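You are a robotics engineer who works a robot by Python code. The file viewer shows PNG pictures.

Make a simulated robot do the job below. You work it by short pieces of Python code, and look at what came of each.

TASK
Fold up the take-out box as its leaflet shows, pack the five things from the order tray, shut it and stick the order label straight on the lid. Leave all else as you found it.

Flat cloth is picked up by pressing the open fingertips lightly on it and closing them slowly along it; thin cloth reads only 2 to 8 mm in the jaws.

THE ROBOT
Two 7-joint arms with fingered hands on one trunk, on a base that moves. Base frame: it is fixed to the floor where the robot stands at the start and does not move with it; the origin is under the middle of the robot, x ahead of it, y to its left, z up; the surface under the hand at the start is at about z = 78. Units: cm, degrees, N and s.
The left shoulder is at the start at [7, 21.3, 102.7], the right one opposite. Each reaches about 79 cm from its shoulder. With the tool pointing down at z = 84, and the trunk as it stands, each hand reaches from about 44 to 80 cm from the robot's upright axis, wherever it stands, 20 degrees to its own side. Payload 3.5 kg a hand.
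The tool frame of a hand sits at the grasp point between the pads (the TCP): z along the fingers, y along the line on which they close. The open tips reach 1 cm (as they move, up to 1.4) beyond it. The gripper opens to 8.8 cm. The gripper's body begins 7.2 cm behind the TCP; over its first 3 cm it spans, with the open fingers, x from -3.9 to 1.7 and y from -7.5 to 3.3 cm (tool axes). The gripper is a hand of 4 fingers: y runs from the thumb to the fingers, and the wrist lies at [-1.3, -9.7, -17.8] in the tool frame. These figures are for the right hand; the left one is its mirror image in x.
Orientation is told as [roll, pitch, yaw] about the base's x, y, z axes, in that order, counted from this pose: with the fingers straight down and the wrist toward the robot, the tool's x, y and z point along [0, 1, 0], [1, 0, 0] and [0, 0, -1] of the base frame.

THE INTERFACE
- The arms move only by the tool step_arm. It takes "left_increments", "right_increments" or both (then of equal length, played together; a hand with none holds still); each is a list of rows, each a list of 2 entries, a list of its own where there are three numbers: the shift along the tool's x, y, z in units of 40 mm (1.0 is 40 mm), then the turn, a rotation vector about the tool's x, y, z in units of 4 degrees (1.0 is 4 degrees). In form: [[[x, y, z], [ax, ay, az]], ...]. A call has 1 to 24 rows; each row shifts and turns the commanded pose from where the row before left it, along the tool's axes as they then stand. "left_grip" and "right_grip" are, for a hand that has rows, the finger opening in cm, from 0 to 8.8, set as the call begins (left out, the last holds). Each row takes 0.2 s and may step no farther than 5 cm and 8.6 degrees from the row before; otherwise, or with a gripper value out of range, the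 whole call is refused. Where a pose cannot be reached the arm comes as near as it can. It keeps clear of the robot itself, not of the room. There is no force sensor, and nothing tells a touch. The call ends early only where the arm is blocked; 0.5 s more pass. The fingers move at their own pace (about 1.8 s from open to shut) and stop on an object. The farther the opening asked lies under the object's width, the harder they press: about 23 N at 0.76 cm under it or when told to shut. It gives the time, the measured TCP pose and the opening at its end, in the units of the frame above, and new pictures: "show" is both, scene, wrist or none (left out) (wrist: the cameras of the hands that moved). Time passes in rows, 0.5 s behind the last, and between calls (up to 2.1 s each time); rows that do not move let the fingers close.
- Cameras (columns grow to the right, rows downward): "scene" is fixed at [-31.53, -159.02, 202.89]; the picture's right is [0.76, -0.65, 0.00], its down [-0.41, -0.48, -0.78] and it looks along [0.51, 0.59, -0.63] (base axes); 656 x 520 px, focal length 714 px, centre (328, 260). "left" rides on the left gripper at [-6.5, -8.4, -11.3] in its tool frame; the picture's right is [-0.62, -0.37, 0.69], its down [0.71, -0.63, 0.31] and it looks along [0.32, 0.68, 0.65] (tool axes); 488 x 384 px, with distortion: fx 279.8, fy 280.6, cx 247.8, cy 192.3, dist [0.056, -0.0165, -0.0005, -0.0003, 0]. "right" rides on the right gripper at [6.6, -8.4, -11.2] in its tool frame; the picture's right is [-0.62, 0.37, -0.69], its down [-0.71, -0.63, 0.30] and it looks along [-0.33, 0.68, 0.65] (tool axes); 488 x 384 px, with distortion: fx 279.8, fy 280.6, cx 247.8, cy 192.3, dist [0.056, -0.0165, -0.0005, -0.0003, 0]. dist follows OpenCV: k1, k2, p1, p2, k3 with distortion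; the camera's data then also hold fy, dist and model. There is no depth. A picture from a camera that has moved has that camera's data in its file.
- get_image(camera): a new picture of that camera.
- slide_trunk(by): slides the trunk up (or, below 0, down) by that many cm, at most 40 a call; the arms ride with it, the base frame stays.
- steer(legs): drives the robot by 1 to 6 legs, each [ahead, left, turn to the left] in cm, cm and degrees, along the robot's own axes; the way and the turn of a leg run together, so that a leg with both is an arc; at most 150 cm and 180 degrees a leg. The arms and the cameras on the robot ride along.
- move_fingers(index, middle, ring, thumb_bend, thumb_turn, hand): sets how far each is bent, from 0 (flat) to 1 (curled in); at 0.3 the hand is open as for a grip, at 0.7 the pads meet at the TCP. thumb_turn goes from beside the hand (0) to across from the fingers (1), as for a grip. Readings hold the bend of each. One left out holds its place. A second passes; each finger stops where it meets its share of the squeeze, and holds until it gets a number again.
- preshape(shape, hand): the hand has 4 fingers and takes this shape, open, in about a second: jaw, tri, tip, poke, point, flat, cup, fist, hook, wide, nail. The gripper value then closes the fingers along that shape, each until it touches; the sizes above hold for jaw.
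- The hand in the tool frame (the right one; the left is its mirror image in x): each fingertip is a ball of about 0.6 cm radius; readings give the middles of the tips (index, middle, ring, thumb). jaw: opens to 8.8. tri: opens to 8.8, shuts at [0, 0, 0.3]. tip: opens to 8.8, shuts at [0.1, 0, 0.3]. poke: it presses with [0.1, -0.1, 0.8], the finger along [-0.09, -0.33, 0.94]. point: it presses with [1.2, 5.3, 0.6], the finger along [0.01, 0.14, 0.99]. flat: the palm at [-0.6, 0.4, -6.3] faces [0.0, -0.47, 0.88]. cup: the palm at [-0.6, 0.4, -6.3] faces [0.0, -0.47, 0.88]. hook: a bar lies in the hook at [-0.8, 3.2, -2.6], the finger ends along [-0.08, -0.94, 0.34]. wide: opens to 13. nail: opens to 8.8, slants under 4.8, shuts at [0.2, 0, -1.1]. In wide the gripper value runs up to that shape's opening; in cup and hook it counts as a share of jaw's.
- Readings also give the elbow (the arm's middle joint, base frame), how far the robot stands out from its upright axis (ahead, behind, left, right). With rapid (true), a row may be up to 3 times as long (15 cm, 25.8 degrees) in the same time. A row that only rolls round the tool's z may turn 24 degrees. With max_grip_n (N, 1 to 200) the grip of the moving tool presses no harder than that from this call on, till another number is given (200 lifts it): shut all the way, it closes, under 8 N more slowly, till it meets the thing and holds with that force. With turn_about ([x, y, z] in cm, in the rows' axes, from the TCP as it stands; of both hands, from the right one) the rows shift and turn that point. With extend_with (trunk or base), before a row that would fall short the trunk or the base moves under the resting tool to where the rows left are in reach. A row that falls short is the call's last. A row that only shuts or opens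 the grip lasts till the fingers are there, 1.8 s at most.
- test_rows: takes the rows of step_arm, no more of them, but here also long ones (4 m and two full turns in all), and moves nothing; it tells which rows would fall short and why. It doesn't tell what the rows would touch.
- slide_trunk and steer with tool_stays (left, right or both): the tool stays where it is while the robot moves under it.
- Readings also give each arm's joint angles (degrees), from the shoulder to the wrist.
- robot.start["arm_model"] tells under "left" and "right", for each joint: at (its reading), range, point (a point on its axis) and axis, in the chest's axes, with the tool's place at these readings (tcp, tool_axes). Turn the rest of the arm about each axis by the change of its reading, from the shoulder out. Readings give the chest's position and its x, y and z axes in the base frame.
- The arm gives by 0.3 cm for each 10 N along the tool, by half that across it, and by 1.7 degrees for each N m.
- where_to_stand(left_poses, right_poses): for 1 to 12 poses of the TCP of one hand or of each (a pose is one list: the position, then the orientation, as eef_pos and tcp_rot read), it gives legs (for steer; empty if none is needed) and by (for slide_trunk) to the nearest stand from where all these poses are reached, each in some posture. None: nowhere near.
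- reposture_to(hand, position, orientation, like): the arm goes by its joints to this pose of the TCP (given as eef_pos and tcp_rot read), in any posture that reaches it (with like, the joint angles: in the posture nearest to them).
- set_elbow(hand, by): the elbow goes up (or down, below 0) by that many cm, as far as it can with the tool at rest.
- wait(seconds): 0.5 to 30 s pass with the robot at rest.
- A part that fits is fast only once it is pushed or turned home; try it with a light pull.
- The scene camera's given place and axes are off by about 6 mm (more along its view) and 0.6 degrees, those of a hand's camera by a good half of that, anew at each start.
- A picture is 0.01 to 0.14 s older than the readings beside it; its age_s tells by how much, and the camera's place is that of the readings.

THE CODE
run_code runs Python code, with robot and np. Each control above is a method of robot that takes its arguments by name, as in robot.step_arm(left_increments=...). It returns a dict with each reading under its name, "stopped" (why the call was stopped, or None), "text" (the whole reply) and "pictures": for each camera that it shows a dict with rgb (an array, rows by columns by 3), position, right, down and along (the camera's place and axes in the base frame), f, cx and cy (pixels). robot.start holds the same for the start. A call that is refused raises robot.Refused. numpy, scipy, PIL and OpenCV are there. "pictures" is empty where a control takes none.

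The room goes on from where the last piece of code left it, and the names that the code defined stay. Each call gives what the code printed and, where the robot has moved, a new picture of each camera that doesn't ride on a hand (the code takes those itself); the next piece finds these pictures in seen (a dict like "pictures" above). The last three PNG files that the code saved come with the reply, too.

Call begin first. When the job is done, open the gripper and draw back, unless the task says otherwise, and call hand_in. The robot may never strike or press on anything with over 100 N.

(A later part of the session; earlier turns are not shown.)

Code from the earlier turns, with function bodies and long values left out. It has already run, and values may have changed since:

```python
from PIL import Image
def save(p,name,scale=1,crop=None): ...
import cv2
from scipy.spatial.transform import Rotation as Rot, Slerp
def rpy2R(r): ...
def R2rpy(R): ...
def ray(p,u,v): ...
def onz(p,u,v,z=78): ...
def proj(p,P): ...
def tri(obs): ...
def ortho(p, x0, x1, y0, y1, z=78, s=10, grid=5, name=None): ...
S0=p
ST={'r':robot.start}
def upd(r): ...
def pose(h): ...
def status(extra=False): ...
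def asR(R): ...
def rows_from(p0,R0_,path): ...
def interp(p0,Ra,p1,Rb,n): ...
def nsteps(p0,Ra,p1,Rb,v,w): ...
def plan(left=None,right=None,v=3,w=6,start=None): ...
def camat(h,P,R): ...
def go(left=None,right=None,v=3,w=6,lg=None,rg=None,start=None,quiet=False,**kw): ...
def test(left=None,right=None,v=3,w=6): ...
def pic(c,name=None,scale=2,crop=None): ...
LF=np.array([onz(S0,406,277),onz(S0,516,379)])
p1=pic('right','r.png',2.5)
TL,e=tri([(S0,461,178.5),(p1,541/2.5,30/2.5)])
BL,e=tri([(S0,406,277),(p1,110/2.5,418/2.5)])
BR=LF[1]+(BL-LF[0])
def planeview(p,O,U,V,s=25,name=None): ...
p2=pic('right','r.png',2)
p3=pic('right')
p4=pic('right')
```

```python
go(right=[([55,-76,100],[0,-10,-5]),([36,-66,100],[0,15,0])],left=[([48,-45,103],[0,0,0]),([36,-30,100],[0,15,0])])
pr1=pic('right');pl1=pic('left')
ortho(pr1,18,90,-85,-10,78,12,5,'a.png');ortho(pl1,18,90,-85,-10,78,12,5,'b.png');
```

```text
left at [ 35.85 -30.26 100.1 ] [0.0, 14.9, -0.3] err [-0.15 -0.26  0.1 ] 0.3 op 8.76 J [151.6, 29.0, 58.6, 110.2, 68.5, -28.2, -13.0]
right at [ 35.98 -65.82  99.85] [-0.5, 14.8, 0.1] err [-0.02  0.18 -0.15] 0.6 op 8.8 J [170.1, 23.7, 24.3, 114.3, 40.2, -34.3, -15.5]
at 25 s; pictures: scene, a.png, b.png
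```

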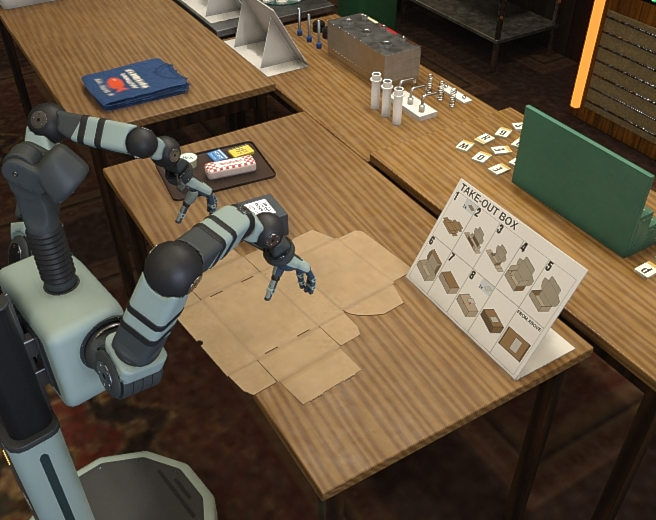

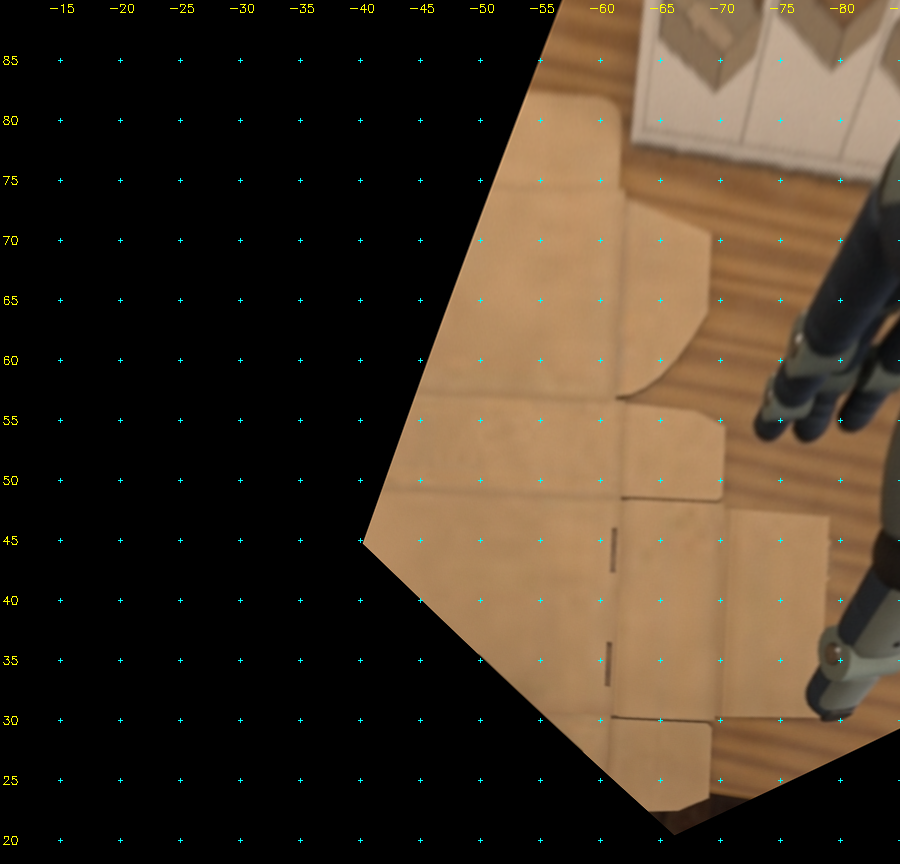

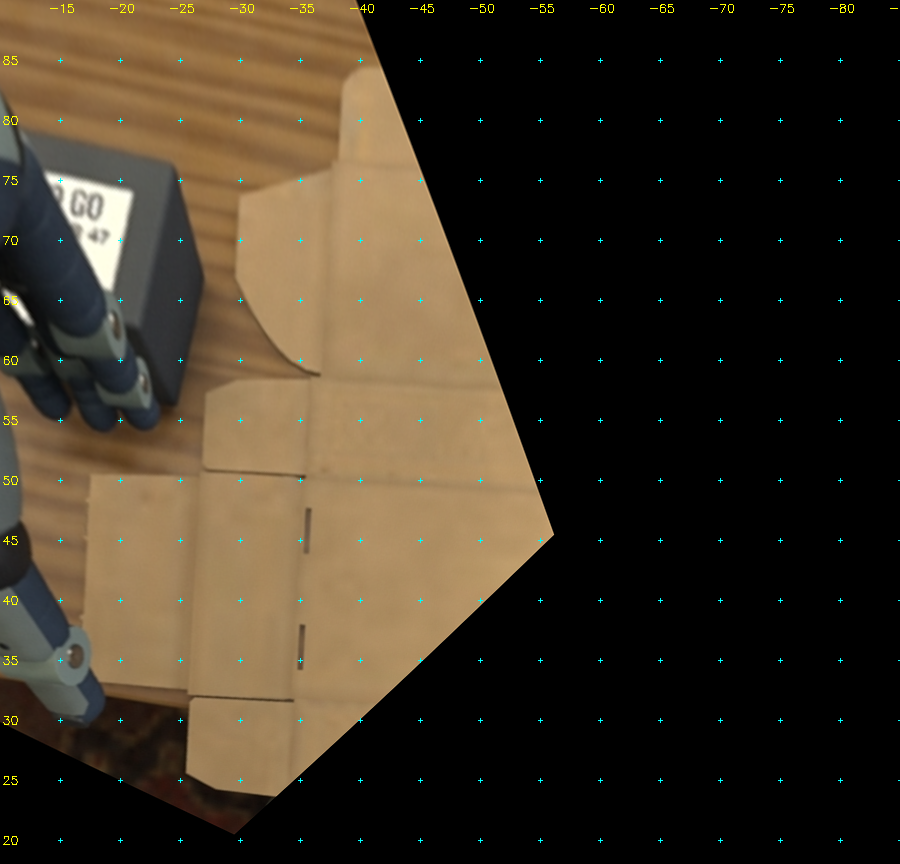

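```python
V={'left':[pl1],'right':[pr1]}
go(right=([36,-55,100],[0,15,0]),left=([36,-22,104],[0,10,0]));V['right'].append(pic('right'));V['left'].append(pic('left'))
go(right=([42,-60,92],[0,10,25]),left=([40,-25,95],[0,10,-25]));V['right'].append(pic('right'));V['left'].append(pic('left'))
go(right=([36,-72,98],[0,10,0]),left=([36,-42,100],[0,15,0]));V['right'].append(pic('right'));V['left'].append(pic('left'))
go(right=([36,-72,108],[0,20,20]),left=([34,-36,110],[0,20,-15]));V['right'].append(pic('right'));V['left'].append(pic('left'))
for h in V:
    ims=[ortho(p,20,62,-82,-14,78,9,5) for p in V[h][1:]]
    Image.fromarray(np.vstack([np.hstack(ims[:2]),np.hstack(ims[2:])])).save(h+'.png')
```

```text
left at [ 36.03 -21.73 103.99] [0.0, 10.1, 0.1] err [ 0.03  0.27 -0.01] 0.1 op 8.76 J [160.8, 40.2, 52.0, 109.3, 72.8, -27.9, -27.5]
right at [ 36.07 -55.08  99.97] [0.1, 15.2, 0.1] err [ 0.07 -0.08 -0.03] 0.2 op 8.8 J [161.6, 15.7, 42.6, 110.0, 45.9, -35.1, -2.2]
left at [ 40.04 -25.02  94.86] [0.0, 9.8, -24.8] err [ 0.04 -0.02 -0.14] 0.3 op 8.76 J [145.1, 42.2, 51.4, 110.0, 56.0, -19.1, -45.8]
right at [ 41.91 -59.98  92.07] [-0.2, 9.9, 25.0] err [-0.09  0.02  0.07] 0.2 op 8.8 J [149.7, 25.8, 32.5, 109.1, 31.8, -20.0, -34.3]
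left at [ 35.96 -41.94  99.97] [0.2, 15.0, 0.0] err [-0.04  0.06 -0.03] 0.2 op 8.76 J [147.5, 9.8, 65.1, 99.5, 66.5, -31.4, -1.6]
right at [ 35.98 -71.88  98.1 ] [0.2, 10.4, 0.0] err [-0.02  0.12  0.1 ] 0.4 op 8.8 J [170.1, 40.6, 26.4, 117.3, 53.0, -23.7, -27.4]
left at [ 34.16 -35.91 109.94] [-0.3, 19.9, -15.0] err [ 0.16  0.09 -0.06] 0.3 op 8.76 J [159.5, 13.8, 56.9, 87.6, 70.5, -53.2, -34.6]
right at [ 36.01 -72.31 108.03] [-0.2, 19.7, 19.7] err [ 0.01 -0.31  0.03] 0.4 op 8.8 J [166.6, 29.7, 30.8, 89.4, 66.2, -53.1, -64.1]
at 31 s; pictures: scene, left.png, right.png
```

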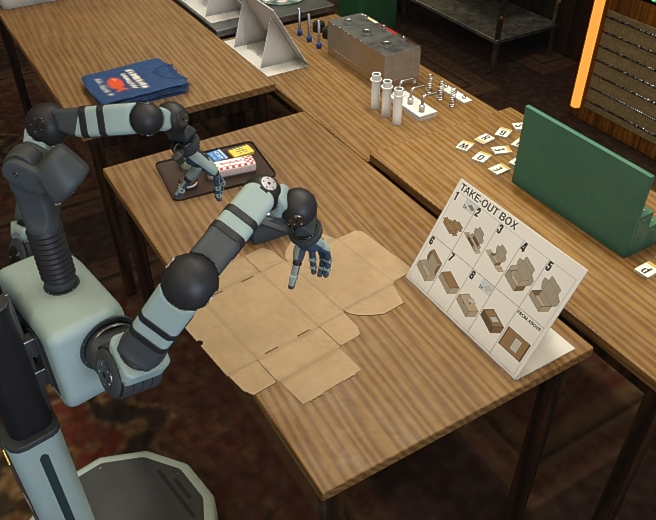

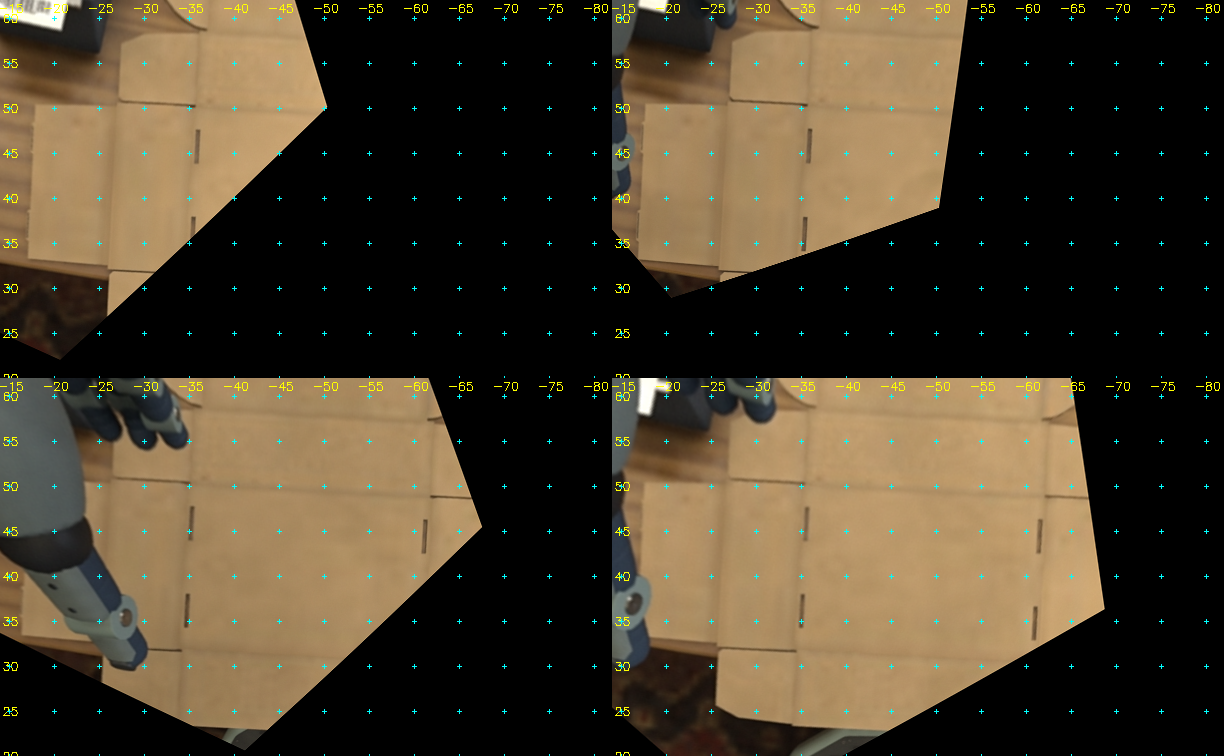

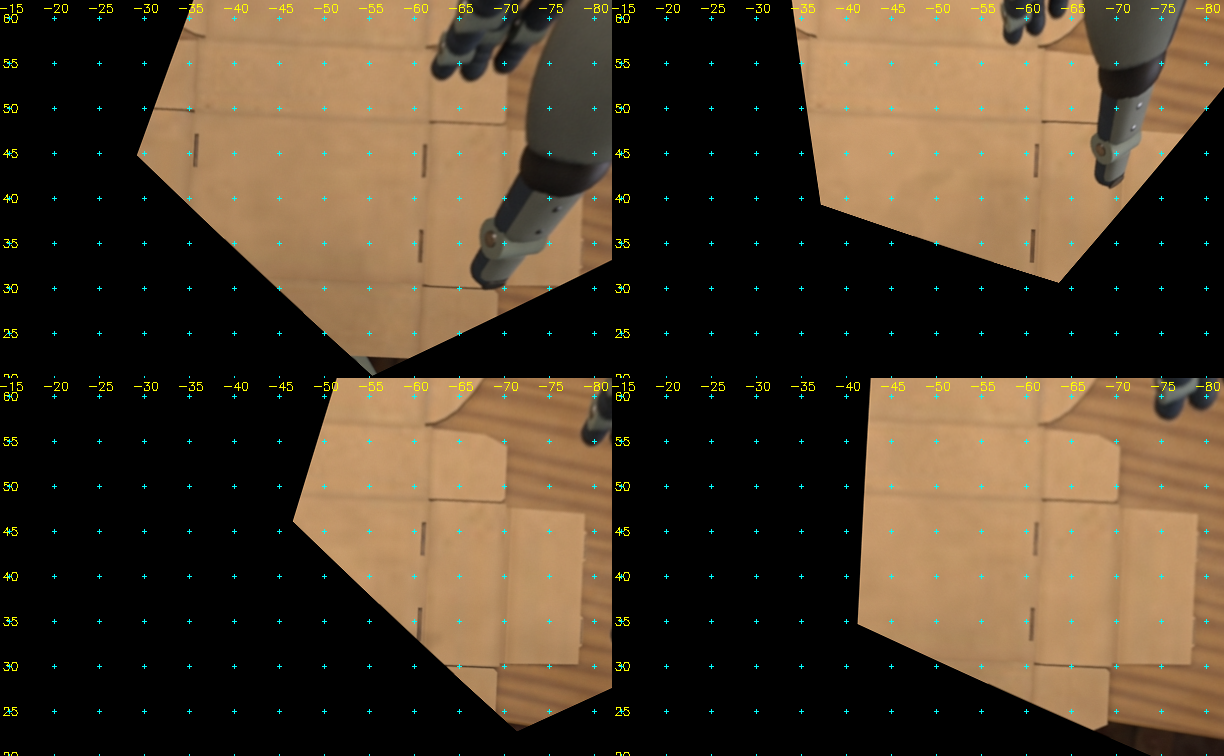

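```python
from scipy.optimize import least_squares
slots0=np.array([[45.7,-35.7],[36.1,-35.1],[44.3,-61.1],[34.7,-60.7]])
def find_slot(p,c,z=78):
    uv=proj(p,[[c[0]+dx,c[1]+dy,z] for dx in(-2.4,2.4) for dy in (-.8,.8)])
    if (uv<2).any() or (uv[:,0]>485).any() or (uv[:,1]>381).any(): return None
    s=30
    im=ortho(p,c[0]-2.8,c[0]+2.8,c[1]-1.2,c[1]+1.2,z,s,0).astype(float)[...,0]
    bg=np.median(im);d=np.clip(bg-im-0.14*bg,0,None)
    if d.sum()<100 or im.min()<0.3*bg: return None
    I,J=np.indices(im.shape);i=(d*I).sum()/d.sum();j=(d*J).sum()/d.sum()
    X=np.array([c[0]+2.8-i/s,c[1]+1.2-j/s,z]);return X
obs=[]
for h in V:
    for i,p in enumerate(V[h]):
        for k,c in enumerate(slots0):
            X=find_slot(p,c)
            if X is not None: obs.append((h,i,k,proj(p,X)[0]));print(h,i,k,X)
def corr(p,c):
    q=dict(p);M=np.stack([p['right'],p['down'],p['along']],1).astype(float)
    U,_,Vt=np.linalg.svd(M);M=U@Vt
    q['position']=np.array(p['position'])+M@c[:3];M2=M@Rot.from_rotvec(np.radians(c[3:6])).as_matrix()
    q['right'],q['down'],q['along']=M2.T;return q
def res(x):
    C={'left':x[0:6],'right':x[6:12]};z=x[12];P=x[13:21].reshape(4,2);N=x[21:].reshape(2,5,6);o=[]
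    for h,i,k,uv in obs:
        n=N[0 if h=='left' else 1,i]
        o+=list((proj(corr(V[h][i],C[h]+n),[*P[k],z])[0]-uv)/0.4)
    o+=list(x[:12]/np.tile([.22,.22,.22,.22,.22,.22],2))+list((N/np.array([.08,.08,.08,.12,.12,.12])).ravel())
    return np.array(o)
f=least_squares(res,np.r_[np.zeros(12),78,slots0.ravel(),np.zeros(60)])
cov=np.linalg.inv(f.jac.T@f.jac)
print(f.x[:21],np.sqrt(np.diag(cov))[:21],f.cost)
CC={'left':f.x[:6],'right':f.x[6:12]};SL=f.x[13:21].reshape(4,2)
```

```text
left 0 0 [ 46.1  -35.58  78.  ]
left 0 1 [ 36.16 -35.07  78.  ]
left 1 0 [ 45.94 -35.89  78.  ]
left 2 0 [ 46.01 -35.88  78.  ]
left 3 0 [ 46.01 -35.19  78.  ]
left 3 1 [ 36.2  -34.71  78.  ]
left 3 2 [ 44.57 -61.17  78.  ]
left 4 0 [ 46.05 -35.54  78.  ]
left 4 1 [ 36.18 -35.04  78.  ]
left 4 2 [ 44.53 -61.49  78.  ]
right 0 2 [ 44.37 -61.12  78.  ]
right 0 3 [ 34.66 -60.67  78.  ]
right 1 0 [ 45.43 -35.7   78.  ]
right 1 2 [ 44.24 -61.13  78.  ]
right 1 3 [ 34.67 -60.72  78.  ]
right 2 2 [ 44.13 -61.12  78.  ]
right 2 3 [ 34.7  -60.69  78.  ]
right 3 2 [ 44.39 -60.98  78.  ]
right 4 2 [ 44.36 -61.07  78.  ]
right 4 3 [ 34.65 -60.61  78.  ]
[  0.21   0.     0.24  -0.14   0.07  -0.16   0.22  -0.15  -0.25  -0.11   0.01   0.08  78.46  45.6  -35.66  35.96 -35.19  44.28 -61.07  34.74 -60.61] [0.16 0.16 0.16 0.18 0.18 0.16 0.16 0.16 0.16 0.19 0.18 0.16 0.23 0.15 0.15 0.15 0.15 0.15 0.16 0.14 0.16] 14.868253932578265
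at 31 s; pictures: none, as the robot has not moved
```

```python
def pic(c,name=None,scale=2,crop=None):
    p=robot.get_image(camera=c)['pictures'][c]
    if c in CC: p=corr(p,CC[c])
    if name: save(p,name,scale,crop)
    return p
BX=dict(c=np.array([40.15,-48.13]),a=-2.85)
ZT=78.3
def Rz(a): return Rot.from_euler('z',a,degrees=True).as_matrix()
def Rx(a): return Rot.from_euler('x',a,degrees=True).as_matrix()
def Ry(a): return Rot.from_euler('y',a,degrees=True).as_matrix()
def B(u,v=None,w=None):
    if v is None: u,v,w=u
    return Rz(BX['a'])@np.array([u,v,w],float)+np.array([*BX['c'],ZT])
def toB(P): return (np.array(P,float)-np.array([*BX['c'],ZT]))@Rz(BX['a'])
def BRot(r): return Rz(BX['a'])@asR(r)
def bview(p,u0,u1,v0,v1,w=0.1,s=12,grid=2,name=None):
    q=dict(p);M=Rz(BX['a']).T
    q['position']=toB(p['position'])
    for k in('right','down','along'):q[k]=M@np.array(p[k])
    return ortho(q,u0,u1,v0,v1,w,s,grid,name)
bview(corr(V['left'][4],CC['left']),-20,46,-14,34,0.15,18,2,'a.png');
bview(corr(V['right'][4],CC['right']),-20,46,-34,6,0.15,18,2,'b.png');
```

```text
at 31 s; pictures: a.png, b.png
```

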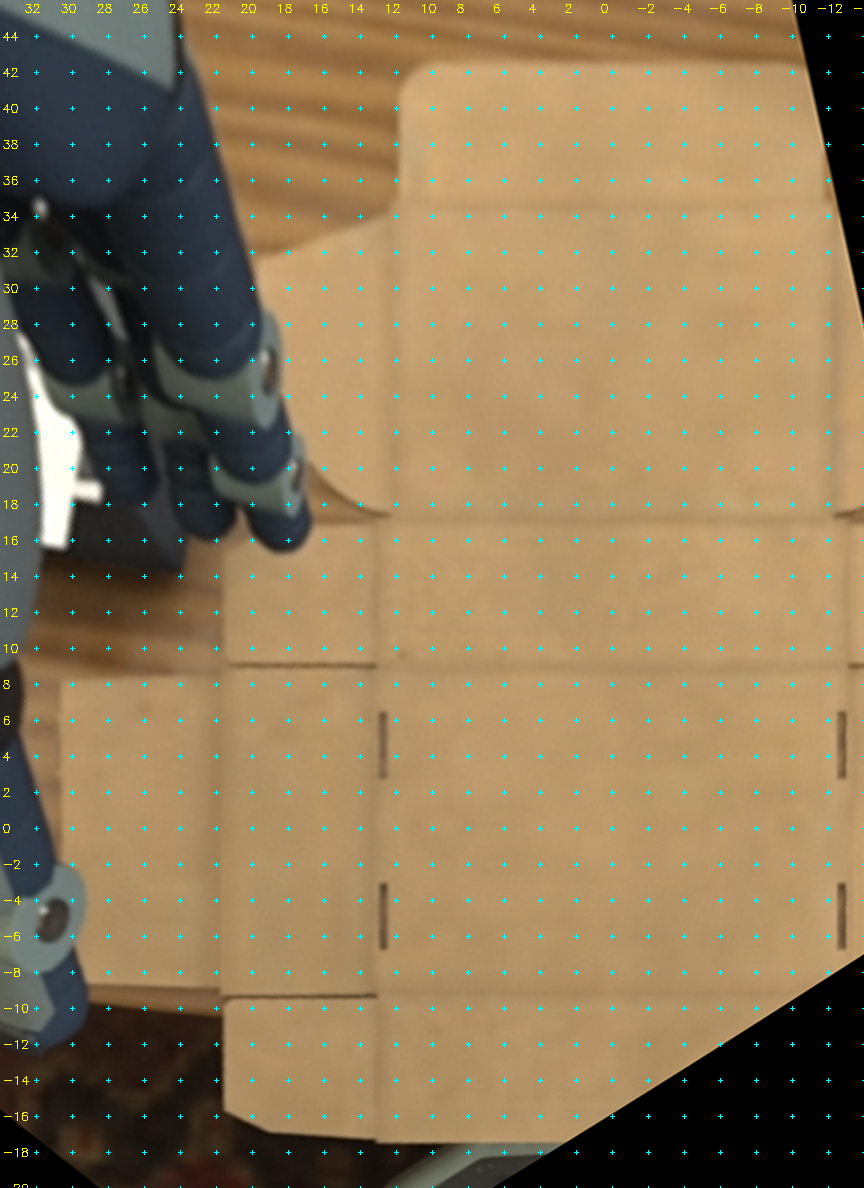

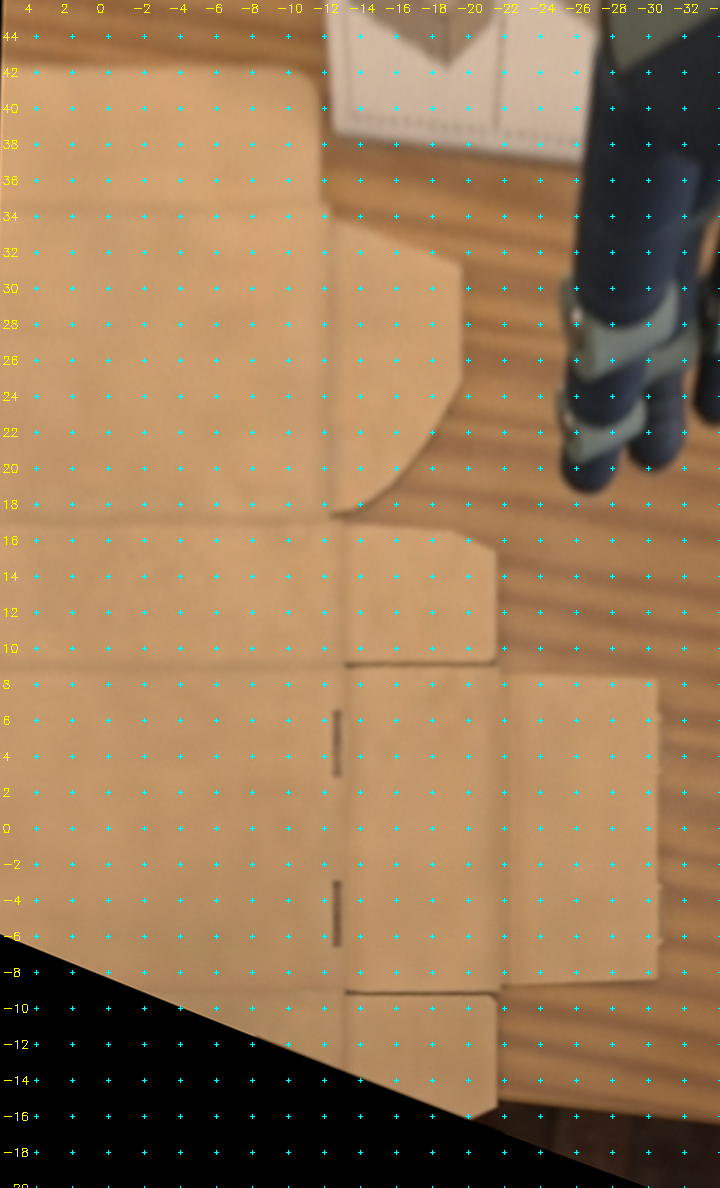

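```python
r=upd(robot.steer(legs=[[-11,-2.5,-3]]))
go(right=([38,-56,104],[0,0,0]),left=([38,-36,104],[0,0,0]))
ims=[]
for sh in ['point','poke','flat','hook','nail','jaw']:
    r=upd(robot.preshape(shape=sh,hand='right'))
    print(sh,r['right_bend'],r['right_fingertips'],r['right_opening'])
    ims.append(pic('left')['rgb'])
Image.fromarray(np.vstack([np.hstack(ims[:3]),np.hstack(ims[3:])])).save('a.png')
status()
```

```text
left at [ 37.94 -35.92 103.97] [-0.1, -0.1, -0.4] err [-0.06  0.08 -0.03] 0.4 op 8.76 J [147.8, 18.5, 50.6, 88.5, 59.4, -19.8, -19.3]
right at [ 38.04 -55.93 104.01] [-0.1, -0.2, -0.1] err [0.04 0.07 0.01] 0.2 op 8.8 J [145.9, 7.6, 50.1, 81.0, 53.7, -24.2, -17.5]
point [0.28, 0.96, 0.96, 1.0, 0.59] [[1.19, 5.41, -0.07], [-0.82, -0.7, -4.27], [-2.09, -0.93, -4.78], [1.56, 2.85, -2.33]] 0.0
poke [0.69, 0.91, 0.91, 1.0, 0.9] [[0.15, 0.25, 0.29], [-0.74, -0.19, -3.72], [-2.07, -0.61, -4.05], [1.1, 0.27, -3.1]] 0.0
flat [0.03, 0.02, 0.09, 0.34, 0.16] [[0.91, 7.75, -1.72], [-0.87, 8.71, -1.31], [-2.72, 7.43, -1.26], [3.68, 4.66, -3.84]] 0.0
hook [0.57, 0.49, 0.56, 0.74, 0.12] [[0.79, 2.88, -1.16], [-0.86, 3.38, -0.71], [-2.43, 2.83, -1.29], [4.12, 4.16, -3.74]] 3.99
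nail [0.32, 0.9, 0.93, 0.32, 0.92] [[0.02, 4.74, 0.21], [-0.72, -0.27, -3.6], [-2.13, -0.58, -4.47], [0.59, -4.61, 0.31]] 8.34
jaw [0.3, 0.36, 0.36, 0.34, 0.98] [[0.48, 5.01, 0.18], [-0.9, 4.29, 0.46], [-2.35, 4.35, 0.17], [0.02, -5.04, 0.08]] 7.87
l [37.94, -35.92, 103.98] [-0.1, -0.1, -0.4] op 8.76 J [147.8, 18.5, 50.6, 88.5, 59.4, -19.8, -19.3] el [6.28, -19.57, 126.26]
r [38.05, -55.93, 104.01] [-0.1, -0.2, -0.1] op 7.87 J [145.9, 7.6, 50.1, 81.0, 53.6, -24.2, -17.5] el [4.59, -70.8, 126.15]
t 42.9 base [-19.26, -46.48, -3.0] chest [-18.75, -46.68, 102.69] stopped None
at 43 s; pictures: scene, a.png
```

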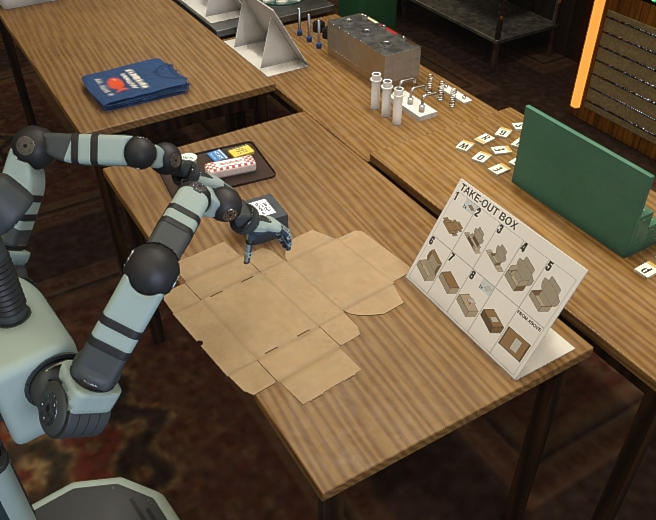

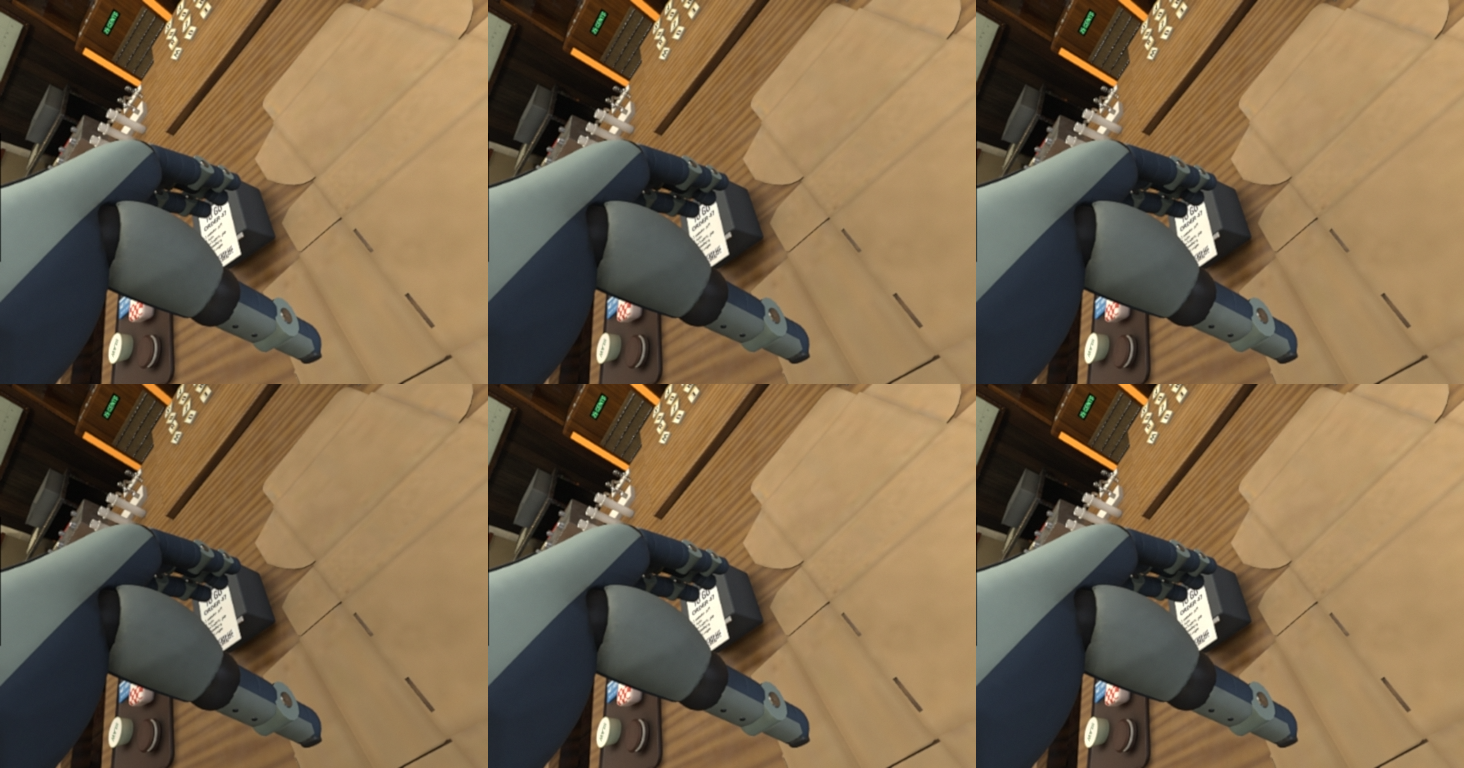

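```python
go(right=([48,-58,98],[0,0,0]),left=([40,-34,100],[0,-10,-60]))
ims=[];HP={}
for sh in ['point','poke','flat','hook','nail','jaw']:
    r=upd(robot.preshape(shape=sh,hand='right'))
    if sh=='nail': r=upd(robot.step_arm(right_increments=[[[0,0,0],[0,0,0]]]*5,right_grip=3.0))
    r=upd(robot.wait(seconds=0.7))
    print(sh,r['right_bend'],r['right_fingertips'],r['right_opening'])
    HP[sh]=pic('left');ims.append(HP[sh]['rgb'])
Image.fromarray(np.vstack([np.hstack(ims[:3]),np.hstack(ims[3:])])).save('a.png')
```

```text
left at [ 40.1  -34.18  99.96] [0.0, -9.9, -59.3] err [ 0.1  -0.18 -0.04] 0.7 op 8.76 J [136.4, 37.9, 47.2, 83.8, 24.5, -38.5, -74.1]
right at [ 47.91 -58.13  97.97] [-0.1, 0.0, 0.0] err [-0.09 -0.13 -0.03] 0.1 op 8.32 J [129.0, -0.4, 39.8, 54.6, 44.7, -28.7, -26.1]
point [0.29, 1.0, 1.0, 0.99, 0.87] [[1.12, 5.22, 0.02], [-0.77, -0.66, -4.79], [-2.06, -0.79, -5.3], [1.52, 2.54, -2.32]] 0.0
poke [0.71, 0.93, 0.95, 1.0, 1.0] [[0.23, 0.05, 0.2], [-0.74, -0.3, -3.91], [-2.1, -0.66, -4.74], [0.5, -0.27, -3.46]] 0.0
flat [0.0, 0.0, 0.0, 0.7, 0.0] [[1.06, 8.0, -1.9], [-0.84, 8.91, -1.54], [-2.82, 8.2, -2.06], [3.43, 4.7, -3.97]] 0.0
hook [0.59, 0.52, 0.58, 0.74, 0.14] [[0.73, 2.86, -1.44], [-0.81, 3.2, -0.81], [-2.46, 2.62, -1.33], [4.15, 4.06, -3.41]] 4.01
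nail [0.66, 0.93, 0.95, 0.47, 1.0] [[0.12, 2.14, -1.04], [-0.76, -0.28, -4.08], [-2.08, -0.58, -4.6], [0.04, -2.19, -1.14]] 2.97
jaw [0.31, 0.3, 0.3, 0.35, 0.97] [[0.46, 5.04, 0.19], [-1.01, 5.0, 0.37], [-2.28, 5.05, -0.13], [-0.01, -5.05, 0.09]] 8.02
at 61 s; pictures: scene, a.png
```

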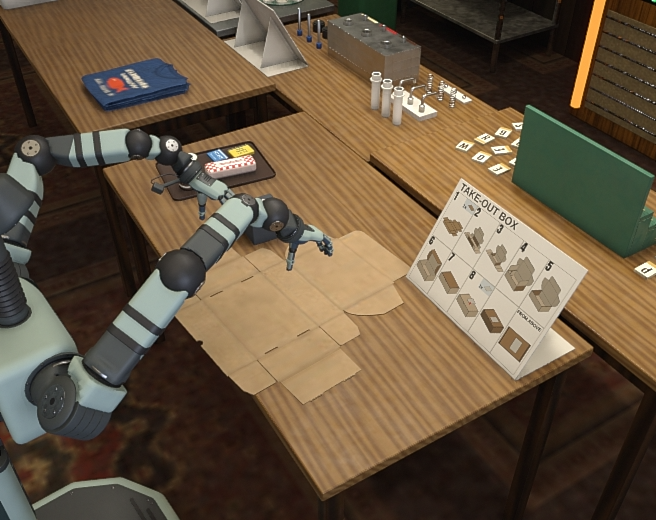

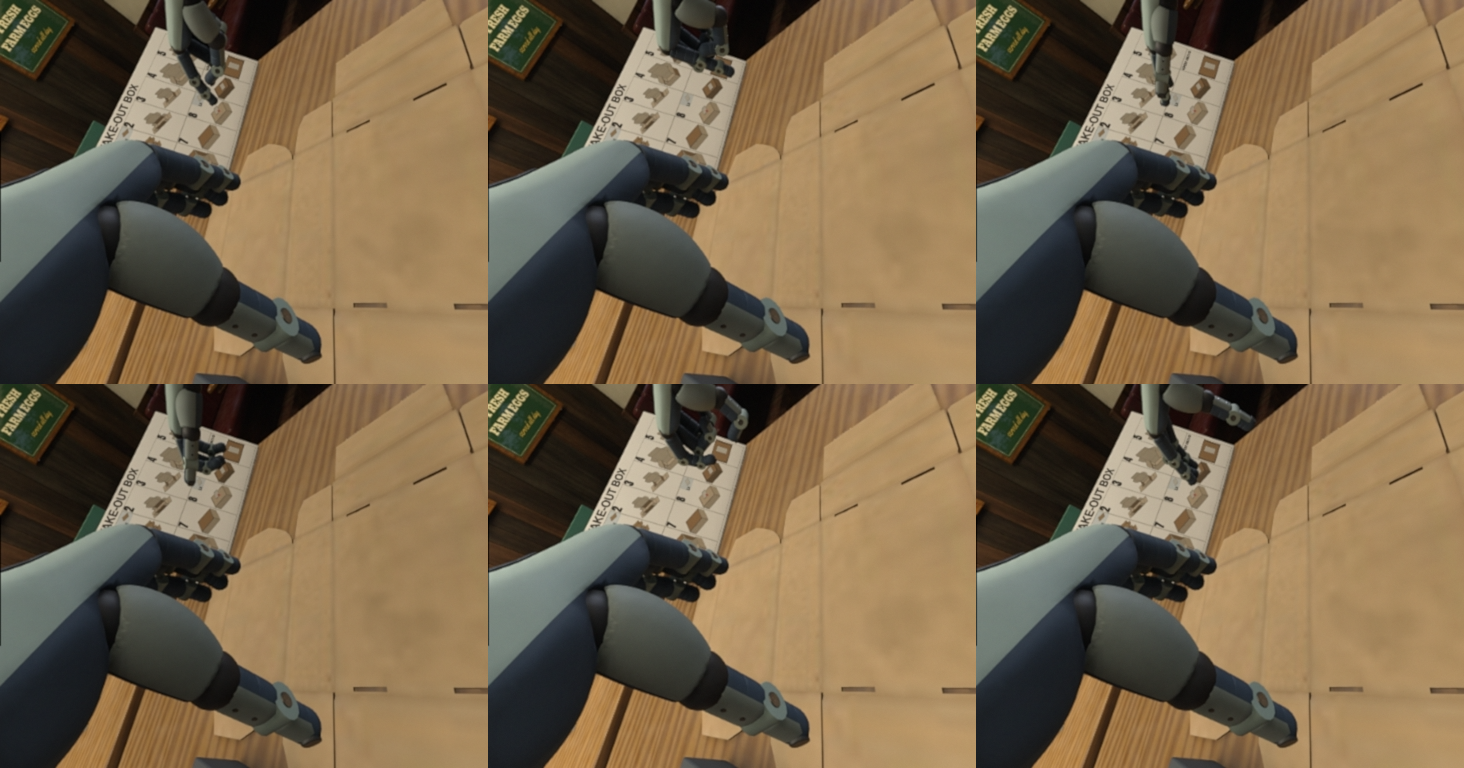

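```python
PR=np.array([48,-56,92.]);RR=rpy2R([0,0,0])
pts=[PR+RR@np.array(q) for q in [[0,0,0],[0,9,-2],[0,-5,0],[-1.3,-9.7,-17.8],[0,2,-8]]]
best=[]
for x in (36,40,44,48):
  for z in (92,96,100,104):
    for pit in (-15,-25,-35,-45):
      for yaw in (-50,-60,-70,-80):
        c=camat('left',[x,-38,z],[0,pit,yaw]);uv=proj(c,pts)
        m=min(uv[:,1].min()-5,483-uv[:,0].max(),379-uv[:,1].max(),min(max(u-270-(v-200)*0.5,130-v) for u,v in uv))
        best.append((m,x,z,pit,yaw))
best.sort(reverse=True);print(best[:8])
```

```text
[(np.float64(36.95507597102281), 36, 104, -45, -50), (np.float64(25.614982724308035), 36, 100, -45, -50), (np.float64(24.823146353115632), 36, 104, -35, -50), (np.float64(24.499822556863222), 40, 104, -45, -60), (np.float64(19.832567419849767), 40, 104, -45, -50), (np.float64(17.81308953227196), 44, 104, -45, -70), (np.float64(16.82207490517672), 48, 104, -45, -80), (np.float64(13.714668016393759), 40, 104, -35, -60)]
at 61 s; pictures: none, as the robot has not moved
```

```python
go(right=(PR,RR),left=([41,-36,104],[0,-45,-62]))
def toolview(p,h,x=0.5,s=18,y0=-14,y1=12,z0=-20,z1=4):
    P,R=pose(h)
    im=planeview(p,P+R@np.array([x,y1,z0]),R@np.array([0,y0-y1,0.]),R@np.array([0,0,z1-z0*1.]),s)
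    im=np.ascontiguousarray(np.clip(im*1.5,0,255).astype(np.uint8))
    for y in range(y0,y1+1,2):
        cv2.putText(im,str(y),(int((y1-y)*s)-8,10),0,0.35,(255,255,0),1)
        for z in range(z0,z1+1,2):
            cv2.drawMarker(im,(int((y1-y)*s),int((z-z0)*s)),(0,255,255),cv2.MARKER_CROSS,3,1)
            if y==y0: cv2.putText(im,str(z),(0,int((z-z0)*s)+4),0,0.35,(255,255,0),1)
    return im
ims=[]
for sh,g in [('point',None),('poke',None),('flat',None),('nail',3.0),('jaw',0.5),('jaw',8.8)]:
    r=upd(robot.preshape(shape=sh,hand='right'))
    if g is not None: r=upd(robot.step_arm(right_increments=[[[0,0,0],[0,0,0]]]*5,right_grip=g))
    r=upd(robot.wait(seconds=0.7))
    print(sh,r['right_bend'],r['right_fingertips'],r['right_opening'])
    HP[sh,g]=pic('left');ims.append(toolview(HP[sh,g],'right'))
Image.fromarray(np.vstack([np.hstack(ims[:3]),np.hstack(ims[3:])])).save('a.png')
save(HP['nail',3.0],'b.png',2)
```

```text
left at [ 41.03 -35.97 104.14] [-0.3, -45.0, -62.2] err [0.03 0.03 0.14] 0.5 op 8.73 J [120.4, 55.7, 60.5, 92.3, -3.9, -27.5, -75.6]
right at [ 47.85 -56.04  91.98] [0.0, 0.4, -0.1] err [-0.15 -0.04 -0.02] 0.4 op 8.02 J [123.0, -0.3, 43.9, 58.2, 45.1, -19.5, -24.1]
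point [0.29, 1.0, 1.0, 0.99, 0.87] [[1.25, 5.26, 0.03], [-0.82, -0.6, -4.77], [-2.09, -0.82, -5.23], [1.49, 2.59, -2.26]] 0.01
poke [0.71, 0.93, 0.95, 1.0, 1.0] [[0.21, -0.07, 0.24], [-0.83, -0.32, -4.05], [-2.13, -0.5, -4.62], [0.51, -0.29, -3.4]] 0.01
flat [0.0, 0.0, 0.01, 0.7, 0.0] [[1.09, 8.17, -2.14], [-0.87, 8.91, -1.58], [-2.68, 8.19, -1.97], [3.33, 4.74, -3.94]] 0.0
nail [0.66, 0.93, 0.95, 0.49, 1.0] [[0.14, 2.07, -1.11], [-0.8, -0.37, -3.89], [-1.97, -0.59, -4.61], [0.19, -2.08, -1.11]] 3.02
jaw [0.68, 0.68, 0.68, 0.68, 1.0] [[0.43, 0.83, 0.3], [-0.95, 0.8, 0.3], [-2.25, 0.84, 0.12], [0.02, -1.02, 0.2]] 0.46
jaw [0.3, 0.3, 0.3, 0.35, 0.97] [[0.46, 5.03, 0.24], [-0.89, 4.92, 0.38], [-2.27, 5.02, 0.0], [-0.02, -4.99, 0.1]] 8.11
at 82 s; pictures: scene, a.png, b.png
```

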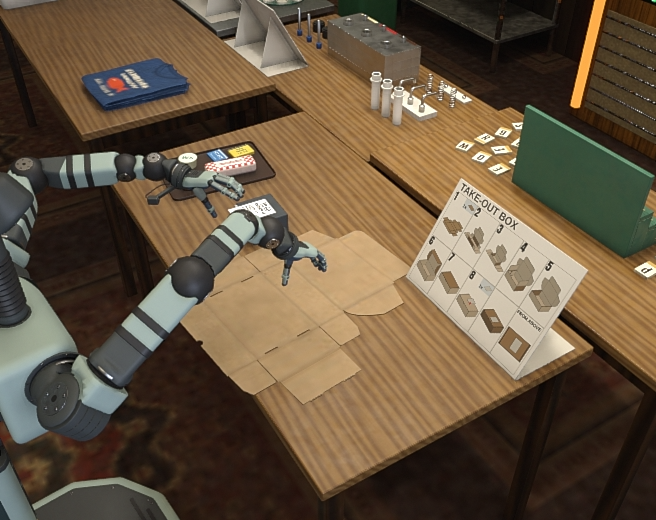

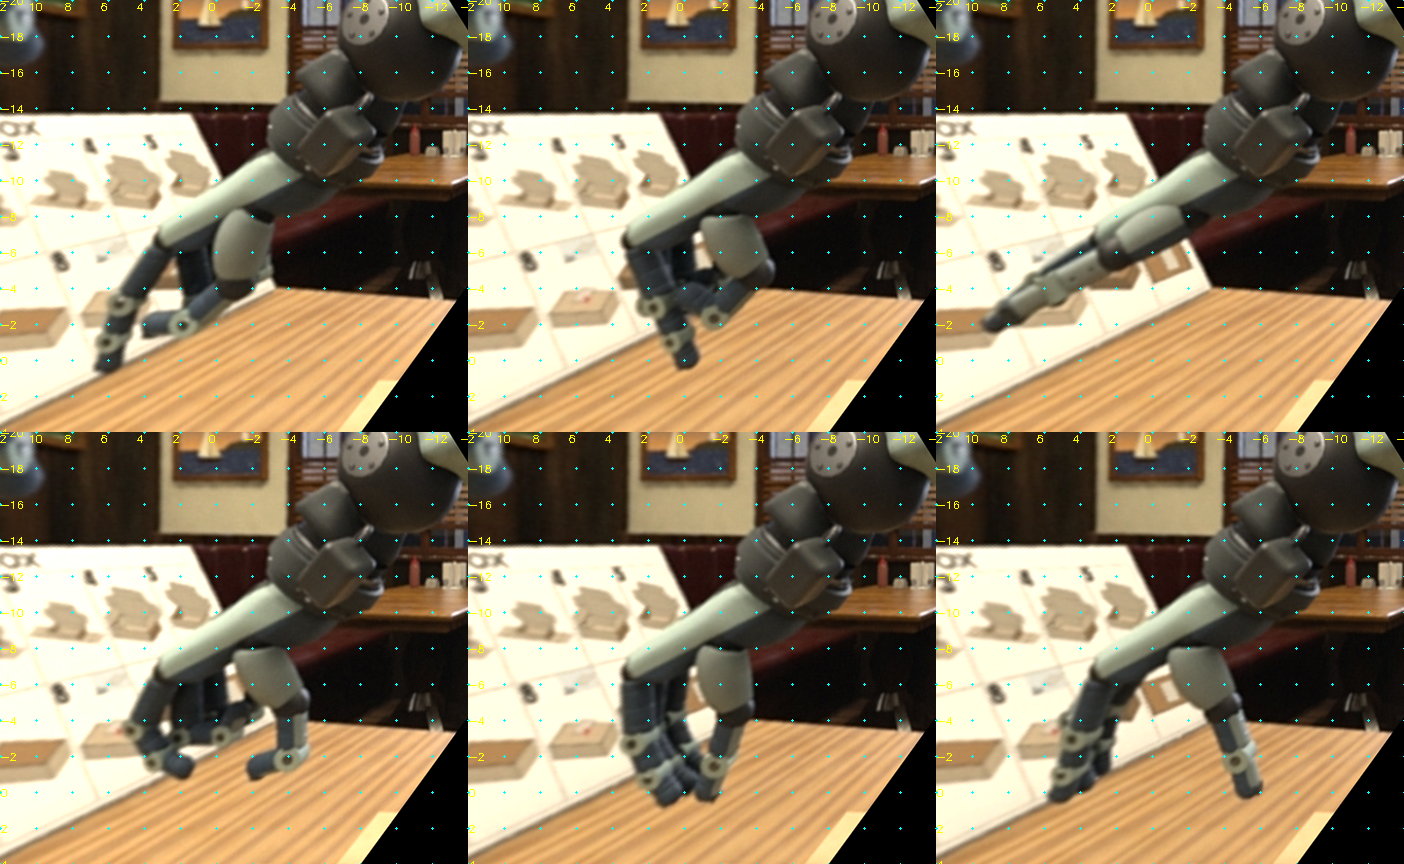

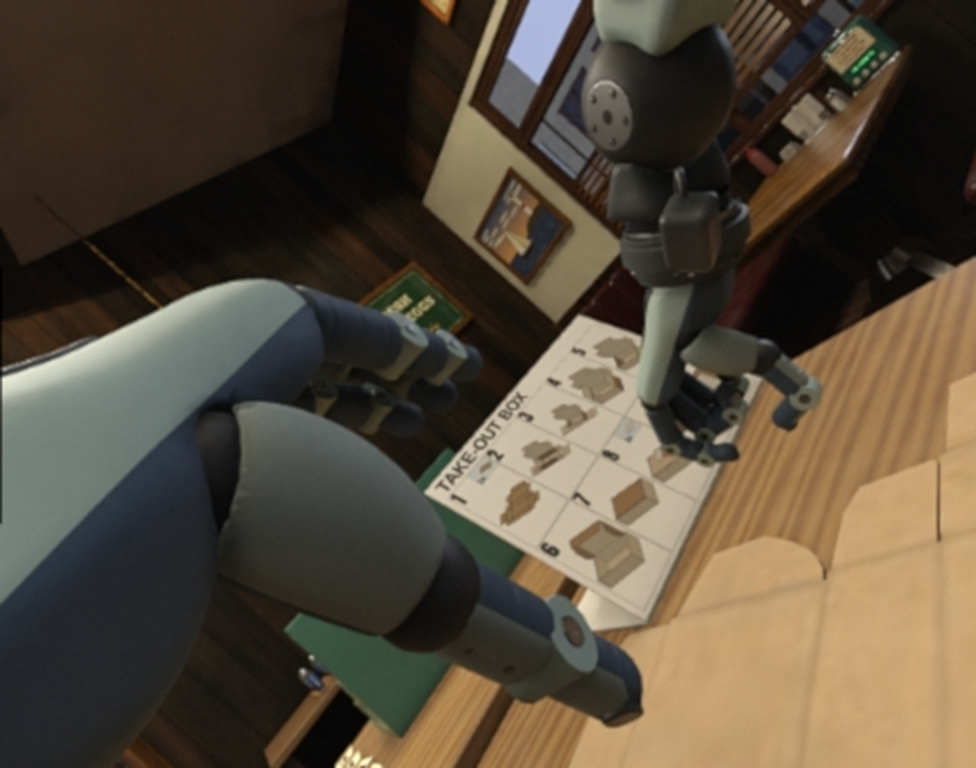

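```python
def tips(h):
    P,R=pose(h);return np.array([P+R@np.array(t) for t in ST['r'][h+'_fingertips']])
def tb(h): return toB(tips(h))
def shape(h,s,g=None,t=0.7):
    r=upd(robot.preshape(shape=s,hand=h))
    if g is not None: r=upd(robot.step_arm(**{h+'_increments':[[[0,0,0],[0,0,0]]]*3,h+'_grip':g}))
    if t: r=upd(robot.wait(seconds=t))
    return r
def rel(h,d,n=1,**kw):
    P,R=pose(h);d=R.T@np.array(d,float)/4/n
    return upd(robot.step_arm(**{h+'_increments':[[d.tolist(),[0,0,0]]]*n},**kw))
go(right=(B(-8,-22,18),BRot([0,-15,30])))
go(left=[(B(1,6,14),BRot([0,-1.5,-65])),(B(2,4,2.2),BRot([0,-1.5,-65]))],lg=7.0)
for i in range(7):
    r=rel('left',[0,0,-0.25]);print(toB(r['left_eef_pos']),r['left_tcp_rot'],tb('left')[:,2],r['left_bend'],r['stopped'])
```

```text
right at [ 31.08 -69.62  96.25] [0.1, -15.1, 27.6] err [ 0.01  0.09 -0.05] 0.5 op 8.11 J [154.8, 55.7, 34.9, 119.4, 29.7, -3.5, -55.8]
left at [ 42.34 -44.33  80.47] [0.0, -1.8, -67.7] err [-0.01 -0.1  -0.03] 0.3 op 6.94 J [110.4, 18.1, 45.6, 70.7, 14.4, -29.9, -77.9]
[1.97 3.96 1.83] [0.0, -1.8, -67.7] [1.6  1.65 1.98 1.52] [0.38, 0.39, 0.38, 0.39, 0.98] None
[1.98 3.99 1.51] [-0.1, -1.8, -67.7] [1.28 1.33 1.66 1.2 ] [0.38, 0.39, 0.38, 0.39, 0.98] None
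[2.01 3.99 1.25] [-0.1, -1.8, -67.7] [1.02 1.07 1.4  0.94] [0.38, 0.39, 0.38, 0.39, 0.98] None
[2.06 4.06 1.25] [-0.1, -1.8, -67.7] [1.02 1.07 1.4  0.94] [0.38, 0.39, 0.38, 0.39, 0.98] None
[1.97 3.99 1.01] [-0.2, -1.8, -67.8] [0.78 0.83 1.16 0.69] [0.38, 0.39, 0.38, 0.39, 0.98] None
[1.95 3.97 1.05] [0.0, -1.6, -67.8] [0.8  0.85 1.19 0.74] [0.38, 0.39, 0.38, 0.39, 0.98] None
[2.11 3.91 0.95] [0.1, -1.5, -67.8] [0.7  0.75 1.09 0.48] [0.38, 0.39, 0.38, 0.37, 0.99] None
at 95 s; pictures: scene
```

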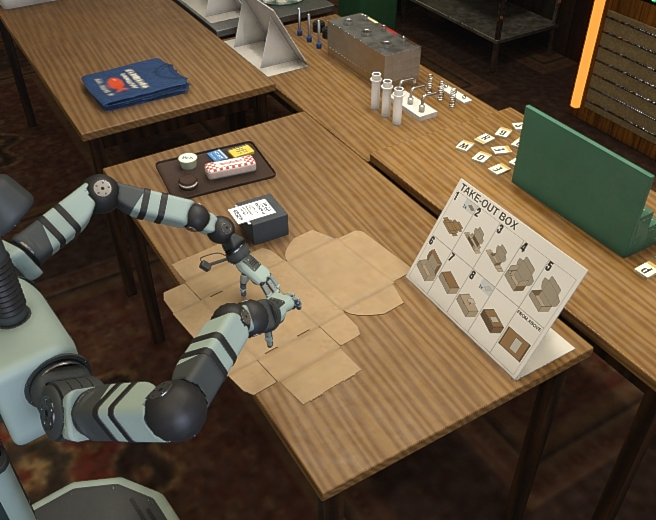

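```python
CMD={'right':pose('right'),'left':(B(2,4,0.45),BRot([0,-1.5,-65]))}
def sync(*hs):
    for h in hs or ('left','right'): CMD[h]=pose(h)
def go(left=None,right=None,v=3,w=6,lg=None,rg=None,quiet=False,touch=False,**kw):
    rows,cur=plan(left,right,v,w,CMD)
    n=len(next(iter(rows.values())));ok=True
    for i in range(0,n,24):
        a={h+'_increments':rows[h][i:i+24] for h in rows}
        if lg is not None and 'left' in rows: a['left_grip']=lg
        if rg is not None and 'right' in rows: a['right_grip']=rg
        r=upd(robot.step_arm(**a,**kw))
        odd=[l for l in r['text'].split('\n') if 'short' in l or 'block' in l or 'stop' in l.lower()]
        if r['stopped'] or odd: print('STOPPED',r['stopped'],odd);ok=False;break
    for h in rows:
        P,R=pose(h);e=P-cur[h][0];ev=Rot.from_matrix(cur[h][1].T@R).as_rotvec();ea=np.degrees(np.linalg.norm(ev))
        if not ok: CMD[h]=(P,R)
        elif not touch and np.linalg.norm(e)<0.45 and ea<1.2: CMD[h]=(cur[h][0]+0.35*e,cur[h][1]@Rot.from_rotvec(0.35*ev).as_matrix())
        else: CMD[h]=cur[h]
        if not quiet or not ok: print(h,'B',toB(P),R2rpy(Rz(BX['a']).T@R).round(1),'err',e@Rz(BX['a']),'%.1f'%ea,'op',r[h+'_opening'],'J',np.round(r[h+'_joint angles']).astype(int).tolist())
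    ST['ok']=ok
    return r
def test(left=None,right=None):
    rows,cur=plan(left,right,50,60,CMD)
    t=robot.test_rows(**{h+'_increments':rows[h] for h in rows})['text']
    print('\n'.join(l for l in t.split('\n') if 'fingertips at' not in l));return 'every row is in reach' in t
def mir(h,t): return np.array(t,float)*([1,1,1] if h=='right' else [-1,1,1])
def at(h,t,Pb,rpy):
    # pose that puts tool point t (right-hand coordinates) at box point Pb
    R=BRot(rpy);return (B(Pb)-R@mir(h,t),R)
def dmove(h,d,**kw):
    return go(**{h:(CMD[h][0]+Rz(BX['a'])@np.array(d,float),CMD[h][1])},**kw)
FT=[-0.85,8.9,-1.55]  # flat middle tip
shape('right','flat')
def wallpt(a,r,off=0.8):  # front wall at fold angle a, point under it
    a=np.radians(a);return -9.1-r*np.cos(a)-off*np.sin(a), r*np.sin(a)-off*np.cos(a)
path=[at('right',FT,(-23,-10,8),[0,-25,40]),at('right',FT,(-21,-7,-2),[0,-27,40]),at('right',FT,(-15.5,-3,-1.6),[0,-27,40])]
arc=[at('right',FT,(wallpt(a,6.3)[0],-3,wallpt(a,6.3)[1]),[0,-27,40]) for a in range(0,121,10)]
test(right=path+arc)
```

```text
right hand would fall short: row 1, 2, 3, 4, 5, 6 (row 1: joint 4 at its end (1 is at the shoulder); short by 14.8 cm and 8.0 degrees; another posture of the arm reaches the last pose; with extend_with the robot looks for a place from which the rows are in reach)
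at 99 s; pictures: scene
```

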